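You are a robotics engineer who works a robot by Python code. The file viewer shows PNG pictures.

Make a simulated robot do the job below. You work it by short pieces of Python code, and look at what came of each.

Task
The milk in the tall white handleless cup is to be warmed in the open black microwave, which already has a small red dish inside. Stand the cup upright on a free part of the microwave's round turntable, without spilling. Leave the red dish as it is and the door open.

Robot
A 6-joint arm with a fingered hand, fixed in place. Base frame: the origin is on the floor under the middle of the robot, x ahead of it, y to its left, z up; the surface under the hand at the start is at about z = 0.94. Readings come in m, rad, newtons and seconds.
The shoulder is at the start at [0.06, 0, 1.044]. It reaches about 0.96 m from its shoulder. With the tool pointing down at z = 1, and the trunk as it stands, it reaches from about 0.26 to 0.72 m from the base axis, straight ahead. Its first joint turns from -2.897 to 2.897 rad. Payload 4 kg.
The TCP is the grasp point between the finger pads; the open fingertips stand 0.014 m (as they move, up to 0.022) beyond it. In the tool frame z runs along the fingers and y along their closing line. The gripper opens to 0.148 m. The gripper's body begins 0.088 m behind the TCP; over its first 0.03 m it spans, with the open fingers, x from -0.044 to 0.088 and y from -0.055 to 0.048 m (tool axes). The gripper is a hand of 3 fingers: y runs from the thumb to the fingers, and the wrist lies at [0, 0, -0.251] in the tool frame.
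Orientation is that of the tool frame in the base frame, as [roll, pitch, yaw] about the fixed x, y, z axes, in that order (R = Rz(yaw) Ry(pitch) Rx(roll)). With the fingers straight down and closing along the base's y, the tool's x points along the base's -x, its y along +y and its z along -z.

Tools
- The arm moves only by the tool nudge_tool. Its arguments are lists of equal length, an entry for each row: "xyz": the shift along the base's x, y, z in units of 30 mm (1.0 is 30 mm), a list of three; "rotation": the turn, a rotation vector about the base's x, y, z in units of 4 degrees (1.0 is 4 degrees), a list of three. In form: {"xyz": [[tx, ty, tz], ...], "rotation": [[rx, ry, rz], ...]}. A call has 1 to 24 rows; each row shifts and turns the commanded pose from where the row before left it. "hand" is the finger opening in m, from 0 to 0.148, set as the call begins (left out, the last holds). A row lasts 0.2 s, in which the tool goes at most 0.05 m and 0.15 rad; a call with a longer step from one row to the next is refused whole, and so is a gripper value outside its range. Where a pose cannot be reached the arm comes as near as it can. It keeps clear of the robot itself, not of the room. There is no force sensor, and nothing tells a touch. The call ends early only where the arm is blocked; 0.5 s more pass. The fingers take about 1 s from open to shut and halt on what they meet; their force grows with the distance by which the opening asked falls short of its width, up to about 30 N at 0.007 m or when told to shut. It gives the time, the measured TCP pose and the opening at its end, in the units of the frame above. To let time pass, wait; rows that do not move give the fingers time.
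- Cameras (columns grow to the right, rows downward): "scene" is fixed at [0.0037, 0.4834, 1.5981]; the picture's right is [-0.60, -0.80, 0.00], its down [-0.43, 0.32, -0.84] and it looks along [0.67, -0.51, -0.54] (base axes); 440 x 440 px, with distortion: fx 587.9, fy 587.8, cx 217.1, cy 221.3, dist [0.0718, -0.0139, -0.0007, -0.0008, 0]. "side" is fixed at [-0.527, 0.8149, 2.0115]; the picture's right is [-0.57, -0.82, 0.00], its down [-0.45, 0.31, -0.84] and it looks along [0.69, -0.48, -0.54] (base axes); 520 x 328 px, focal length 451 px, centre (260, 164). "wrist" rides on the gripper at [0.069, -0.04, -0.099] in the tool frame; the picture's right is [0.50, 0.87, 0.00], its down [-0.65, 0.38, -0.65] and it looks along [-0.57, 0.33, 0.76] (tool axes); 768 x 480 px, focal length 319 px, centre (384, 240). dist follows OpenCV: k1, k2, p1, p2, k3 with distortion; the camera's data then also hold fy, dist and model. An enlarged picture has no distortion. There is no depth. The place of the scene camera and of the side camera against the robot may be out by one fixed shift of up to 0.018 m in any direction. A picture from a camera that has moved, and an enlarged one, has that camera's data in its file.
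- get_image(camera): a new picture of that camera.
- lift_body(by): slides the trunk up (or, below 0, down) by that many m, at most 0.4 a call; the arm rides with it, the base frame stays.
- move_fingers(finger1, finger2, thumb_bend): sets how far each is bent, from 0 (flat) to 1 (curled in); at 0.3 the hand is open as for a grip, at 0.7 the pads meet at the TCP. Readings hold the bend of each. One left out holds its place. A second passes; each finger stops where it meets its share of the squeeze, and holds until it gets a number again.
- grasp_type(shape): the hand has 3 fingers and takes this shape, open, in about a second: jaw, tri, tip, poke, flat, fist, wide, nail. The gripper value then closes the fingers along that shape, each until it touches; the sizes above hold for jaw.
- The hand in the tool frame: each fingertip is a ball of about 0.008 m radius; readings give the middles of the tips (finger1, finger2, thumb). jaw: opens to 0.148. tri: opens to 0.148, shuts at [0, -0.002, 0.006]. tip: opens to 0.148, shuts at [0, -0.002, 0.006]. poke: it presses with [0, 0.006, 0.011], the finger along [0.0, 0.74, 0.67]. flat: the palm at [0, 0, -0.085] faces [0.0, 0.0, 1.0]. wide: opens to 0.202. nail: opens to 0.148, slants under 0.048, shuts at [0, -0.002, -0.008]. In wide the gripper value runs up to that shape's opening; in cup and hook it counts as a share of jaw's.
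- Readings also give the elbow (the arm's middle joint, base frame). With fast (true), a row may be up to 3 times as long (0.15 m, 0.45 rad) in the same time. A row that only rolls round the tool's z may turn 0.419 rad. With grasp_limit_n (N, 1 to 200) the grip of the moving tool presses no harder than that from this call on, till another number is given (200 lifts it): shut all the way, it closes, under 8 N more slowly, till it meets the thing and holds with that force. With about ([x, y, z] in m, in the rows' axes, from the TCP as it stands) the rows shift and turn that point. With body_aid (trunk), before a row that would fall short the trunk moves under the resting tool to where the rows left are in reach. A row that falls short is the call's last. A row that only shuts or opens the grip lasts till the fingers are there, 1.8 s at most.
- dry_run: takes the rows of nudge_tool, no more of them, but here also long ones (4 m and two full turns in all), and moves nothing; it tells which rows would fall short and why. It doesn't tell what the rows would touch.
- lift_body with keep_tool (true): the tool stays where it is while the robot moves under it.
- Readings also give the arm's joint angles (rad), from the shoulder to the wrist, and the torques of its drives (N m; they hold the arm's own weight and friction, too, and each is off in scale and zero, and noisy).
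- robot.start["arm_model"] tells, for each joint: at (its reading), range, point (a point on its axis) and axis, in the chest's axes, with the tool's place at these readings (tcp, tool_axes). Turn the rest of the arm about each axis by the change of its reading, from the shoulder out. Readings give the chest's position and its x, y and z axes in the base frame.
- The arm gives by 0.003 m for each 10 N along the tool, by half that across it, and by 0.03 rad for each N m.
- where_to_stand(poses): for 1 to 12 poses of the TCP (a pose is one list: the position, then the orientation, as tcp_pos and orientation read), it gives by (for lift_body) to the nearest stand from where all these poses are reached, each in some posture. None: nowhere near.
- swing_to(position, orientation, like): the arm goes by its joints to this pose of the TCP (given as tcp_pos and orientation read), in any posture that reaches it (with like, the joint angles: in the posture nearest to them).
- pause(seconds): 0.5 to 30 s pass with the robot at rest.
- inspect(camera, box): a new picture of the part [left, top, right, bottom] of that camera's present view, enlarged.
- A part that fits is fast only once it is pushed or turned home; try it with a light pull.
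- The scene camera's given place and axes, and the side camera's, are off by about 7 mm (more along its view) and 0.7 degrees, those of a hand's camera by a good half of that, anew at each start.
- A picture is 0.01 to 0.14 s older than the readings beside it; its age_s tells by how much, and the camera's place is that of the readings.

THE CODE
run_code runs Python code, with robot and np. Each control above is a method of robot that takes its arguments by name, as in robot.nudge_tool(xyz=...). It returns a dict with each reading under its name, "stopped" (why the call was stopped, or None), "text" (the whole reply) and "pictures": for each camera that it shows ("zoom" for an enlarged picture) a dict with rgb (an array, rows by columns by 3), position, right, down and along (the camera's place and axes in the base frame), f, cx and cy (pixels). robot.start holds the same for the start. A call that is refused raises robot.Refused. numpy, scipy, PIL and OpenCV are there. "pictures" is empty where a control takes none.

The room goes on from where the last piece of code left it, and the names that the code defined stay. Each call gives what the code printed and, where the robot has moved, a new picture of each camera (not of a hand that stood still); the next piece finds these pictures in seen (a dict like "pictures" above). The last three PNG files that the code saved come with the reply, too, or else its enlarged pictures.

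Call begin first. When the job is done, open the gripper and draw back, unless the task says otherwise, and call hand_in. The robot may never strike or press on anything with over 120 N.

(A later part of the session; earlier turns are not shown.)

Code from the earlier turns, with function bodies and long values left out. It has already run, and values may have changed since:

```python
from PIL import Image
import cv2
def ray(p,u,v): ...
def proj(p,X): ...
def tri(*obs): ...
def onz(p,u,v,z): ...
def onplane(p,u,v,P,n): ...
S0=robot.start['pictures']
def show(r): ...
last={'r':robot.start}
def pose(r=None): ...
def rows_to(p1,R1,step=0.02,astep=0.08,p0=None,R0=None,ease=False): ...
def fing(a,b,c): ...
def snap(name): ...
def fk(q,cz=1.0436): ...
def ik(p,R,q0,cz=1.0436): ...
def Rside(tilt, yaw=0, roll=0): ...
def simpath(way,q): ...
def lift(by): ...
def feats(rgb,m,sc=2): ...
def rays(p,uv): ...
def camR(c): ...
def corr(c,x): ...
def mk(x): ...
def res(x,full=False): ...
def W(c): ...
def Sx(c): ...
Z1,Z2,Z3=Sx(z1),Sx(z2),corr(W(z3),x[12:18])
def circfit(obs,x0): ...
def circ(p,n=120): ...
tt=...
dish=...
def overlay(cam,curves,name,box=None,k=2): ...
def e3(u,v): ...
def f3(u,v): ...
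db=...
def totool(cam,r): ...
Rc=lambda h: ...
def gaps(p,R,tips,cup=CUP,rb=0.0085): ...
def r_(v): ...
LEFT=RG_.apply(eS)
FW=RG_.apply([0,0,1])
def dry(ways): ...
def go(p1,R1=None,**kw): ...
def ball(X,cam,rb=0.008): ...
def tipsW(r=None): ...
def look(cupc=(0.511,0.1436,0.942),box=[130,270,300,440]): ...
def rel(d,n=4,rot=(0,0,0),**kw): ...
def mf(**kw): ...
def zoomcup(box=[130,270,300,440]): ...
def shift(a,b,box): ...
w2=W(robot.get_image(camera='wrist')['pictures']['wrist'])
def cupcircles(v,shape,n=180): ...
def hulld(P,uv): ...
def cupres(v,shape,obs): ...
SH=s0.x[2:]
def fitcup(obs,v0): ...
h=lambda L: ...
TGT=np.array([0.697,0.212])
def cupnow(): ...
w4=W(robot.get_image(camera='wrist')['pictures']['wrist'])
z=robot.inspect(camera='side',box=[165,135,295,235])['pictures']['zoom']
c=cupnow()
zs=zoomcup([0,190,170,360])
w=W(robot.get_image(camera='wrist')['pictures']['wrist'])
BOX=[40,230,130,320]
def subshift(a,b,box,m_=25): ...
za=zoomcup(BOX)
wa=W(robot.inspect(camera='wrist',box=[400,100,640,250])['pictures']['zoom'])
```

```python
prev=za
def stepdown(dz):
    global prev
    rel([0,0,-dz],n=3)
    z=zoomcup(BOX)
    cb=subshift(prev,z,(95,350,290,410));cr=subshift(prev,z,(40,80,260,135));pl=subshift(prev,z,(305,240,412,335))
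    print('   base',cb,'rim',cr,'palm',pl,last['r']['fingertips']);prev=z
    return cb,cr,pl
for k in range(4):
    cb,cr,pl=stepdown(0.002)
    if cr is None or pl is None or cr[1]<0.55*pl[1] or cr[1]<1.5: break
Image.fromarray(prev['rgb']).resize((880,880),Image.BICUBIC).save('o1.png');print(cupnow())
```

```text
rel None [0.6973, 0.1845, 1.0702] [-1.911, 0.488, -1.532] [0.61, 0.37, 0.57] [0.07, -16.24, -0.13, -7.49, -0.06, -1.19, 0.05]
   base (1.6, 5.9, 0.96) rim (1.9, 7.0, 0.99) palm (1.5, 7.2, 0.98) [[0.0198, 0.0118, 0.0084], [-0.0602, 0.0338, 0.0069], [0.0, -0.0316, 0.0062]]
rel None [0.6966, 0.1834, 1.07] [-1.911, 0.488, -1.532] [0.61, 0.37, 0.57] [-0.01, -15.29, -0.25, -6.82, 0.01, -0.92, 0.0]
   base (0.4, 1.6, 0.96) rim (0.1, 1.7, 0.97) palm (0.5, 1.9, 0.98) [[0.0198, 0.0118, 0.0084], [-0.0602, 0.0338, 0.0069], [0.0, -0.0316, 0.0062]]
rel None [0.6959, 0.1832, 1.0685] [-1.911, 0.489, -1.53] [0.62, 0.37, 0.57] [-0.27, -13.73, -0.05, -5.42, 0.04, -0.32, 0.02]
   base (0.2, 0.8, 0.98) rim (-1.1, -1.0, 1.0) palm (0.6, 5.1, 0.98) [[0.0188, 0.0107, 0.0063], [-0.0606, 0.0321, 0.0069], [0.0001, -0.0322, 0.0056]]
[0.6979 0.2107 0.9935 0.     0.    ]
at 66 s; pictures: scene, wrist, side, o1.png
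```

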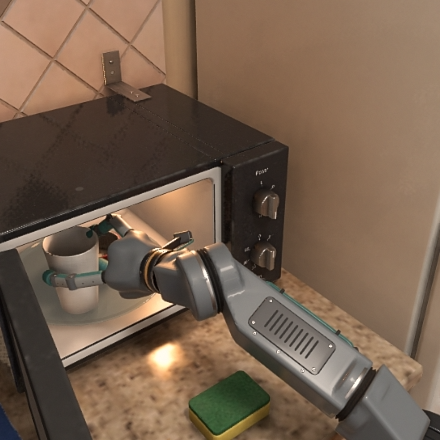

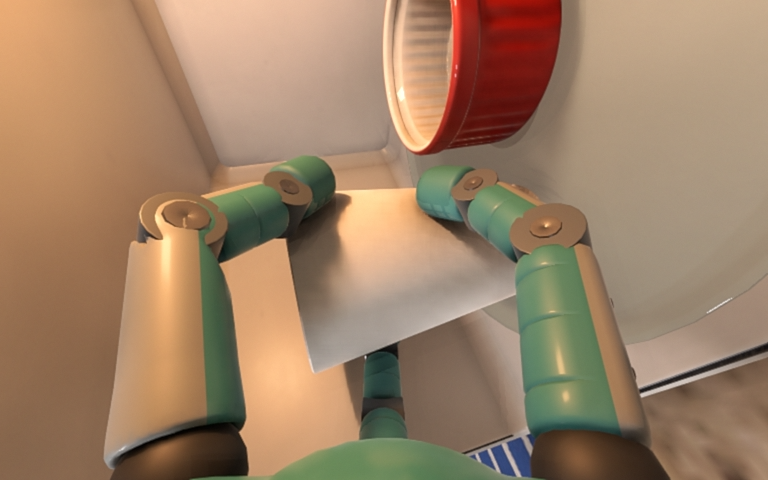

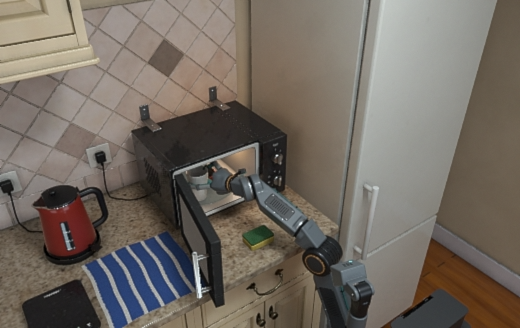

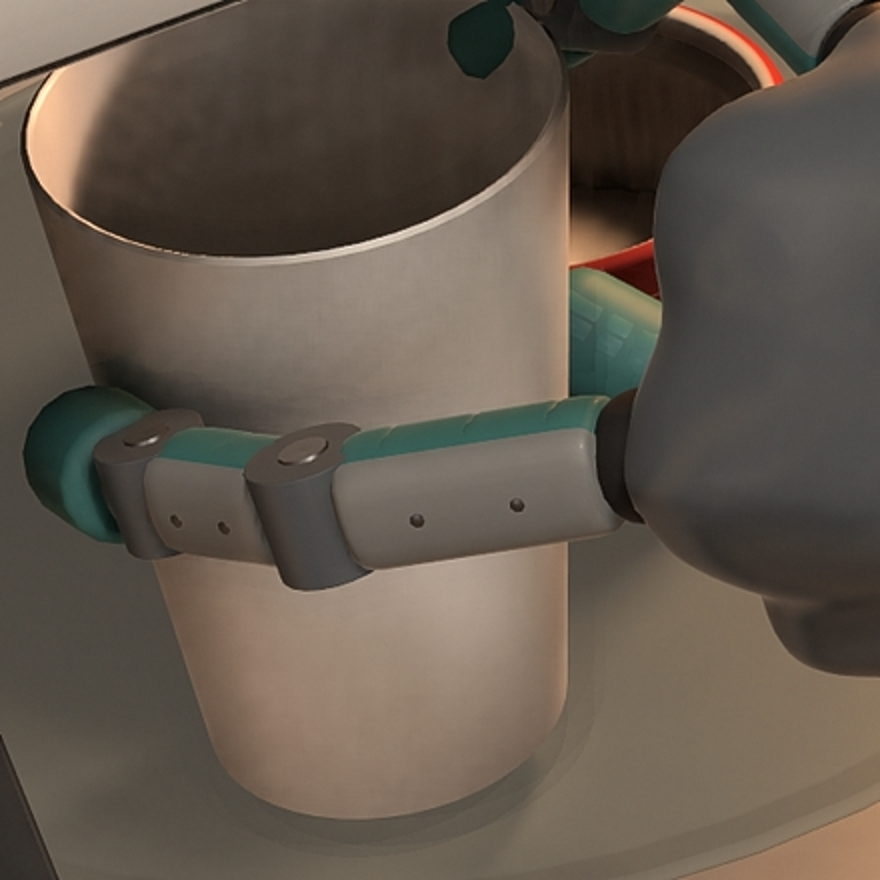

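```python
for b_ in (0.36,0.345,0.32,0.24):
    mf(finger2=b_);z=zoomcup(BOX)
    print('   base',subshift(prev,z,(95,350,290,410)),'rim',subshift(prev,z,(40,80,260,135)));prev=z
Image.fromarray(prev['rgb']).resize((880,880),Image.BICUBIC).save('o1.png');print(last['r']['joint torques'])
```

```text
{'finger2': 0.36} [0.62, 0.36, 0.57] radial [0.0229 0.0713 0.0322] [[0.0198, 0.0116, 0.0058], [-0.0628, 0.0337, 0.0072], [0.0001, -0.0322, 0.0056]] [0.6968, 0.1847, 1.0667] None
   base (0.2, 2.7, 0.96) rim (-5.1, 2.3, 0.97)
{'finger2': 0.345} [0.62, 0.35, 0.57] radial [0.0229 0.0728 0.0322] [[0.0198, 0.0116, 0.0058], [-0.064, 0.0348, 0.0075], [0.0001, -0.0322, 0.0056]] [0.6967, 0.1846, 1.0668] None
   base (-0.0, 0.7, 0.97) rim (-0.6, 0.8, 0.98)
{'finger2': 0.32} [0.62, 0.32, 0.57] radial [0.0229 0.078  0.0322] [[0.0198, 0.0116, 0.0058], [-0.0679, 0.0384, 0.006], [0.0001, -0.0322, 0.0056]] [0.6967, 0.1846, 1.0668] None
   base (-0.0, -0.0, 0.99) rim (-0.0, -0.0, 1.0)
{'finger2': 0.24} [0.62, 0.24, 0.57] radial [0.0229 0.0892 0.0322] [[0.0198, 0.0116, 0.0058], [-0.0774, 0.0443, 0.003], [0.0001, -0.0322, 0.0056]] [0.6967, 0.1846, 1.0668] None
   base (-0.1, -0.0, 0.99) rim (-0.0, -0.0, 1.0)
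[-0.19, -14.43, -0.04, -6.81, -0.06, -0.82, -0.07]
at 70 s; pictures: scene, wrist, side, o1.png
```

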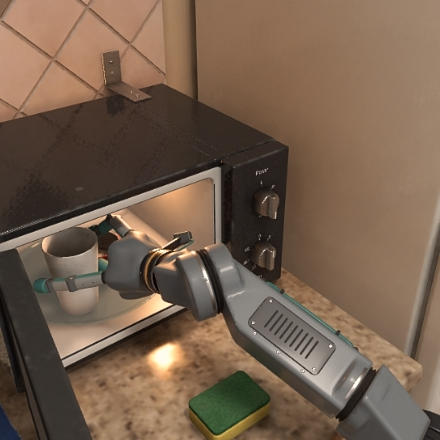

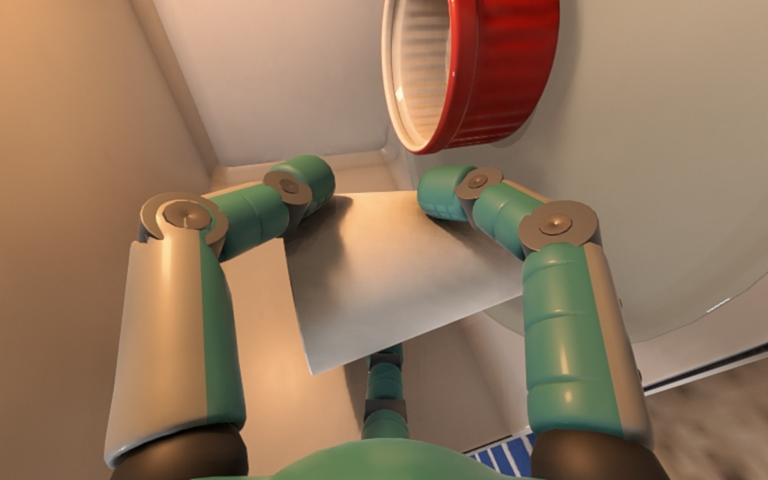

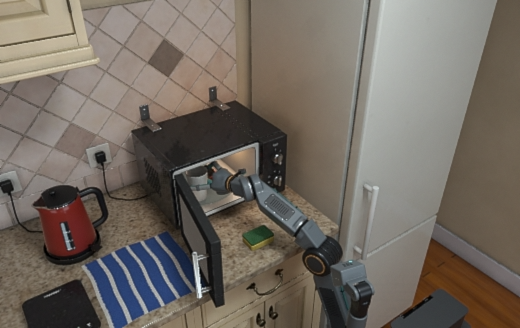

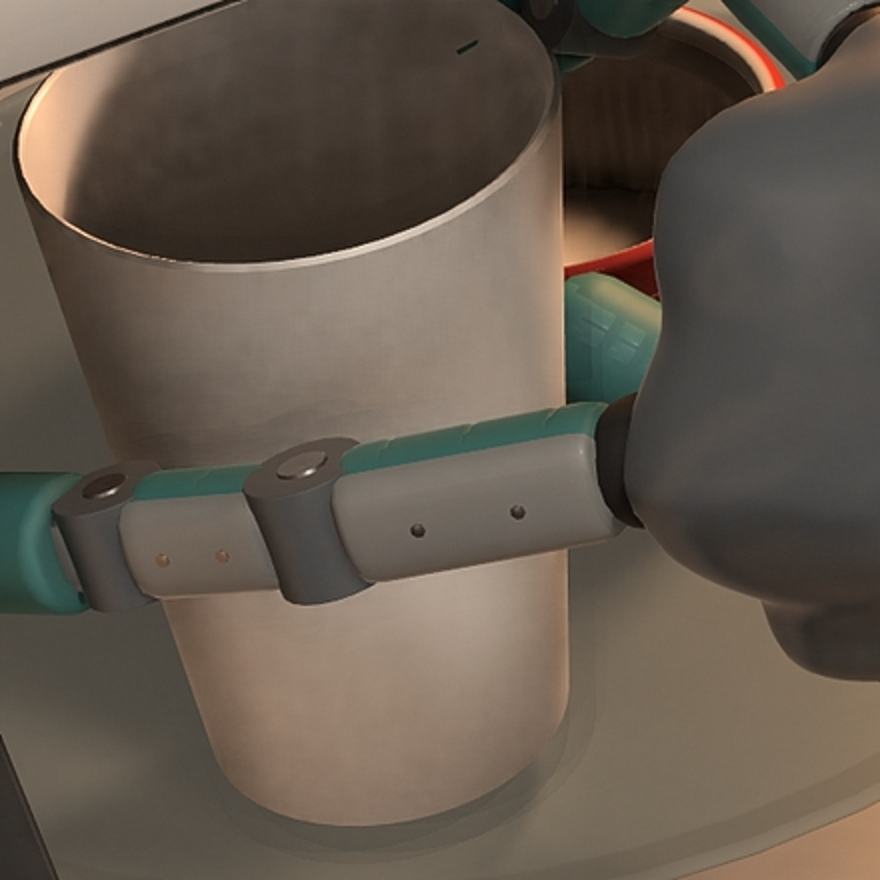

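```python
FH=np.array([FW[0],FW[1],0]);FH/=np.linalg.norm(FH)
rel(-0.0065*LEFT-0.002*FH,n=5)
z=zoomcup(BOX);print('   base',subshift(prev,z,(95,350,290,410)),'rim',subshift(prev,z,(40,80,260,135)));prev=z
rel(-0.05*FH+[0,0,0.003],n=12)
z=zoomcup(BOX);print('   base',subshift(prev,z,(95,350,290,410)),'rim',subshift(prev,z,(40,80,260,135)));prev=z
Image.fromarray(prev['rgb']).resize((880,880),Image.BICUBIC).save('o1.png')
```

```text
rel None [0.6959, 0.1774, 1.0677] [-1.911, 0.489, -1.53] [0.62, 0.24, 0.57] [0.24, -14.7, -0.14, -6.66, 0.01, -0.86, -0.09]
   base (-0.0, -0.1, 0.98) rim (-0.0, -0.0, 1.0)
rel None [0.646, 0.1666, 1.0719] [-1.911, 0.489, -1.53] [0.62, 0.24, 0.57] [-0.04, -11.77, -0.11, -6.68, -0.07, -0.77, -0.07]
   base (-0.0, 0.5, 0.39) rim (-0.0, 0.0, 0.99)
at 74 s; pictures: scene, wrist, side, o1.png
```

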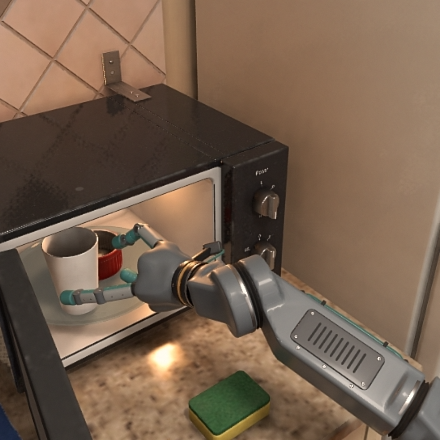

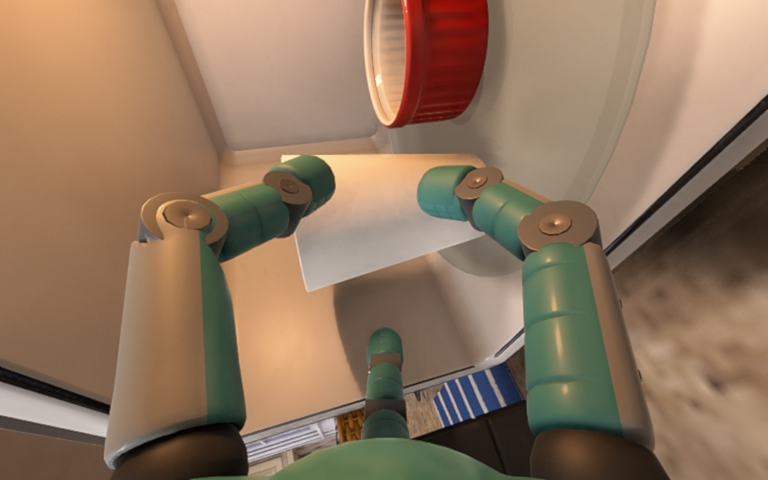

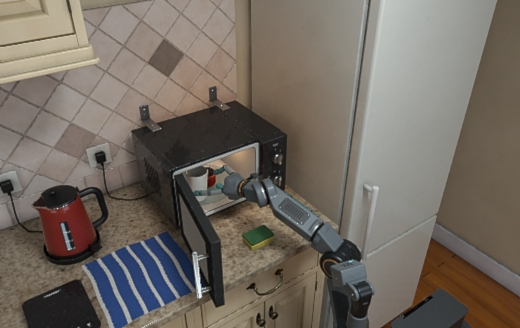

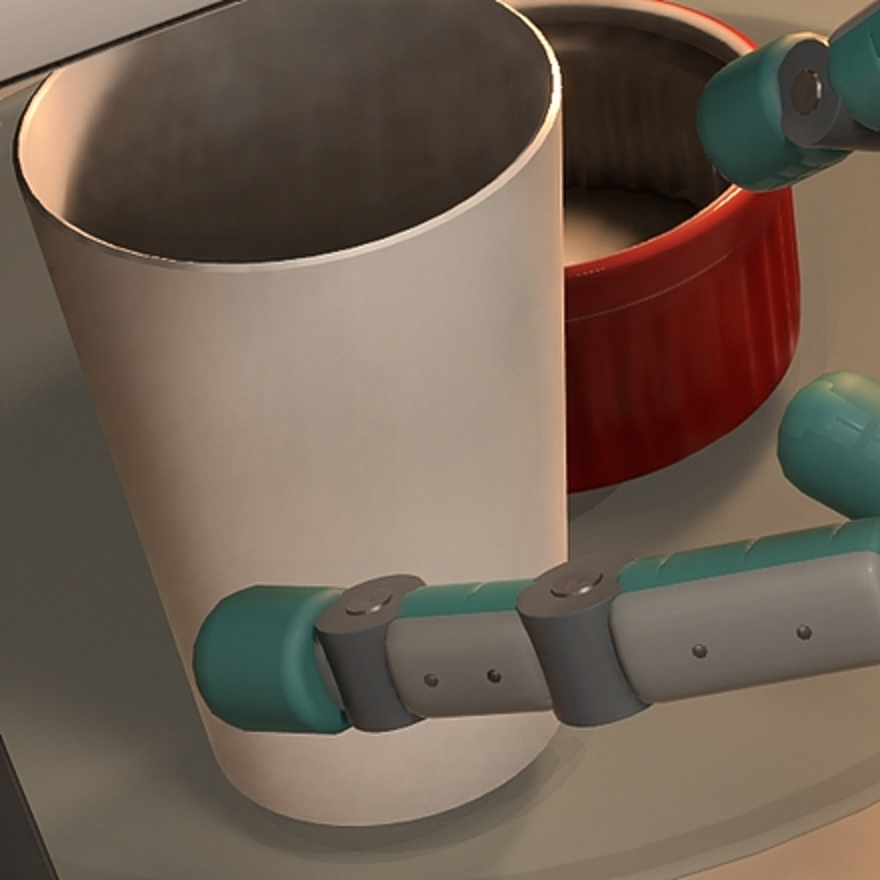

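```python
p,R=pose()
E1=np.array([0.53,0.135,1.078]);E2=np.array([0.47,0.10,1.15])
dry([(E1,R),(E2,R)])
go(E1,R,step=0.015,ease=True)
wE1=W(robot.get_image(camera='wrist')['pictures']['wrist'])
go(E2,R,step=0.02,ease=True)
r=robot.grasp_type(shape='jaw');last['r']=r;print(r['finger_gap'],r['bend'])
r=robot.pause(seconds=2);last['r']=r
z=zoomcup(BOX);print('   rim',subshift(prev,z,(40,80,260,135)))
zf=zoomcup([0,140,250,390]);Image.fromarray(zf['rgb']).resize((880,880),Image.BICUBIC).save('o1.png')
wf=W(robot.inspect(camera='wrist',box=[240,0,560,200])['pictures']['zoom']);Image.fromarray(wf['rgb']).save('o2.png')
print('dish',subshift(Z2,zf,(180,160,222,240)),'door',subshift(Z2,zf,(26,185,70,260)))
```

```text
every row is in reach
fingertips at the last pose, as now bent (base frame): [[0.474, 0.088, 1.129], [0.455, 0.188, 1.147], [0.488, 0.088, 1.174]]
at [0.5302 0.1355 1.076 ] [-1.911  0.489 -1.53 ] err [ 0.0002  0.0005 -0.002 ] 0.0 q [-0.349, -0.19, 0.0, 1.473, -0.426, 0.702, -2.562] chest z 0.6338
at [0.4701 0.0987 1.1506] [-1.911  0.489 -1.53 ] err [ 0.0001 -0.0013  0.0006] 0.0 q [-0.278, -0.243, 0.0, 1.237, -0.365, 1.026, -2.822] chest z 0.6338
0.1418 [0.31, 0.3, 0.32]
   rim (0.0, 0.0, 1.0)
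dish (0.1, 0.0, 0.95) door (0.0, 0.1, 0.96)
at 84 s; pictures: scene, wrist, side, o1.png, o2.png
```

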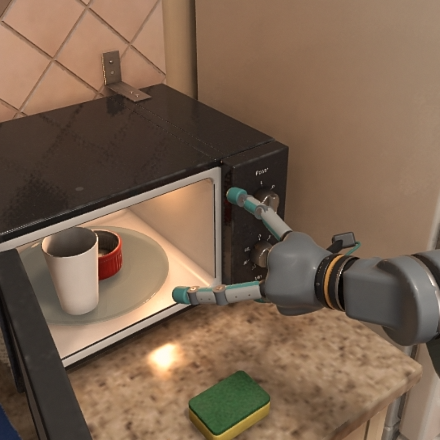

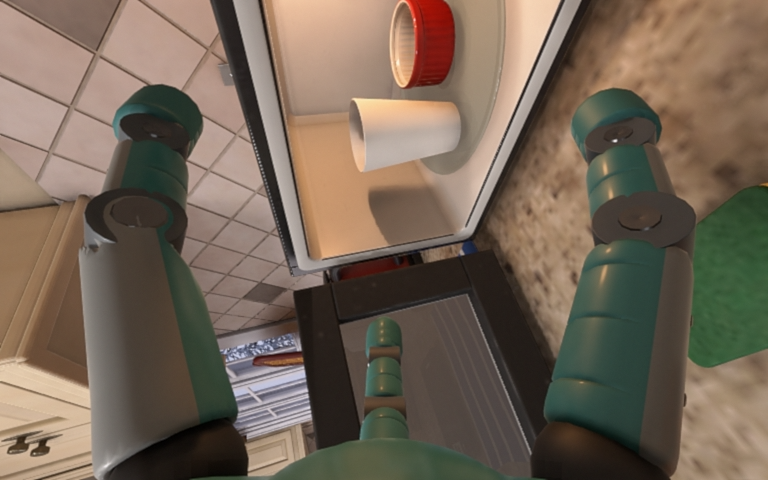

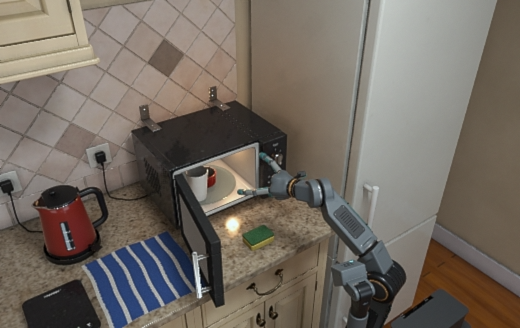

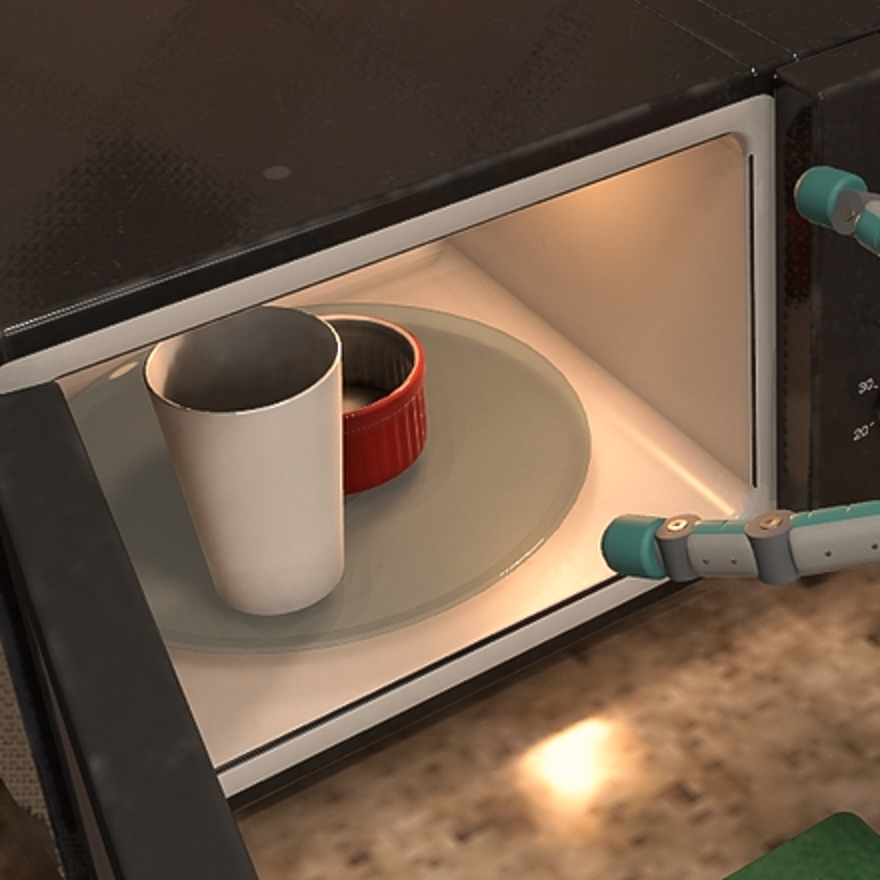

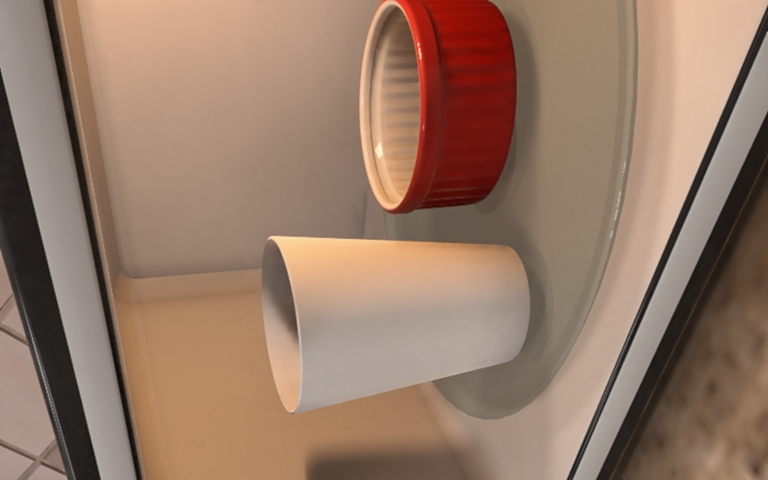

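```python
obsF=[(zf,h([(178,480),(212,575),(344,450),(344,560),(272,614),(235,605),(320,598)]),h([(144,372),(342,350),(230,413)])),
(wf,[(300,237),(400,240),(505,246),(530,305),(512,360),(420,383),(310,409)],[(272,236),(293,413),(262,290),(302,350)])]
vF=fitcup(obsF,[0.698,0.211,0.993,0,0])
rho=np.linalg.norm(vF[:2]-tt[:2]);print('base edge to turntable edge',tt[3]-rho-SH[1],'gap to dish',np.linalg.norm(vF[:2]-dish[:2])-dish[3]-0.033)
sf=robot.get_image(camera='scene')['pictures']['scene'];print('sponge',subshift(S0['scene'],sf,(186,368,274,420),10))
```

```text
base [0.6974 0.2118 0.9954] lean deg (rx,ry) [ 0.1175 -0.1848] res mm 0.36
base edge to turntable edge 0.02389959967465011 gap to dish 0.018523238927936024
sponge (0.1, -0.1, 0.83)
at 84 s; pictures: none, as the robot has not moved
```

Request:
hand_in()

```text
Handed in.
```

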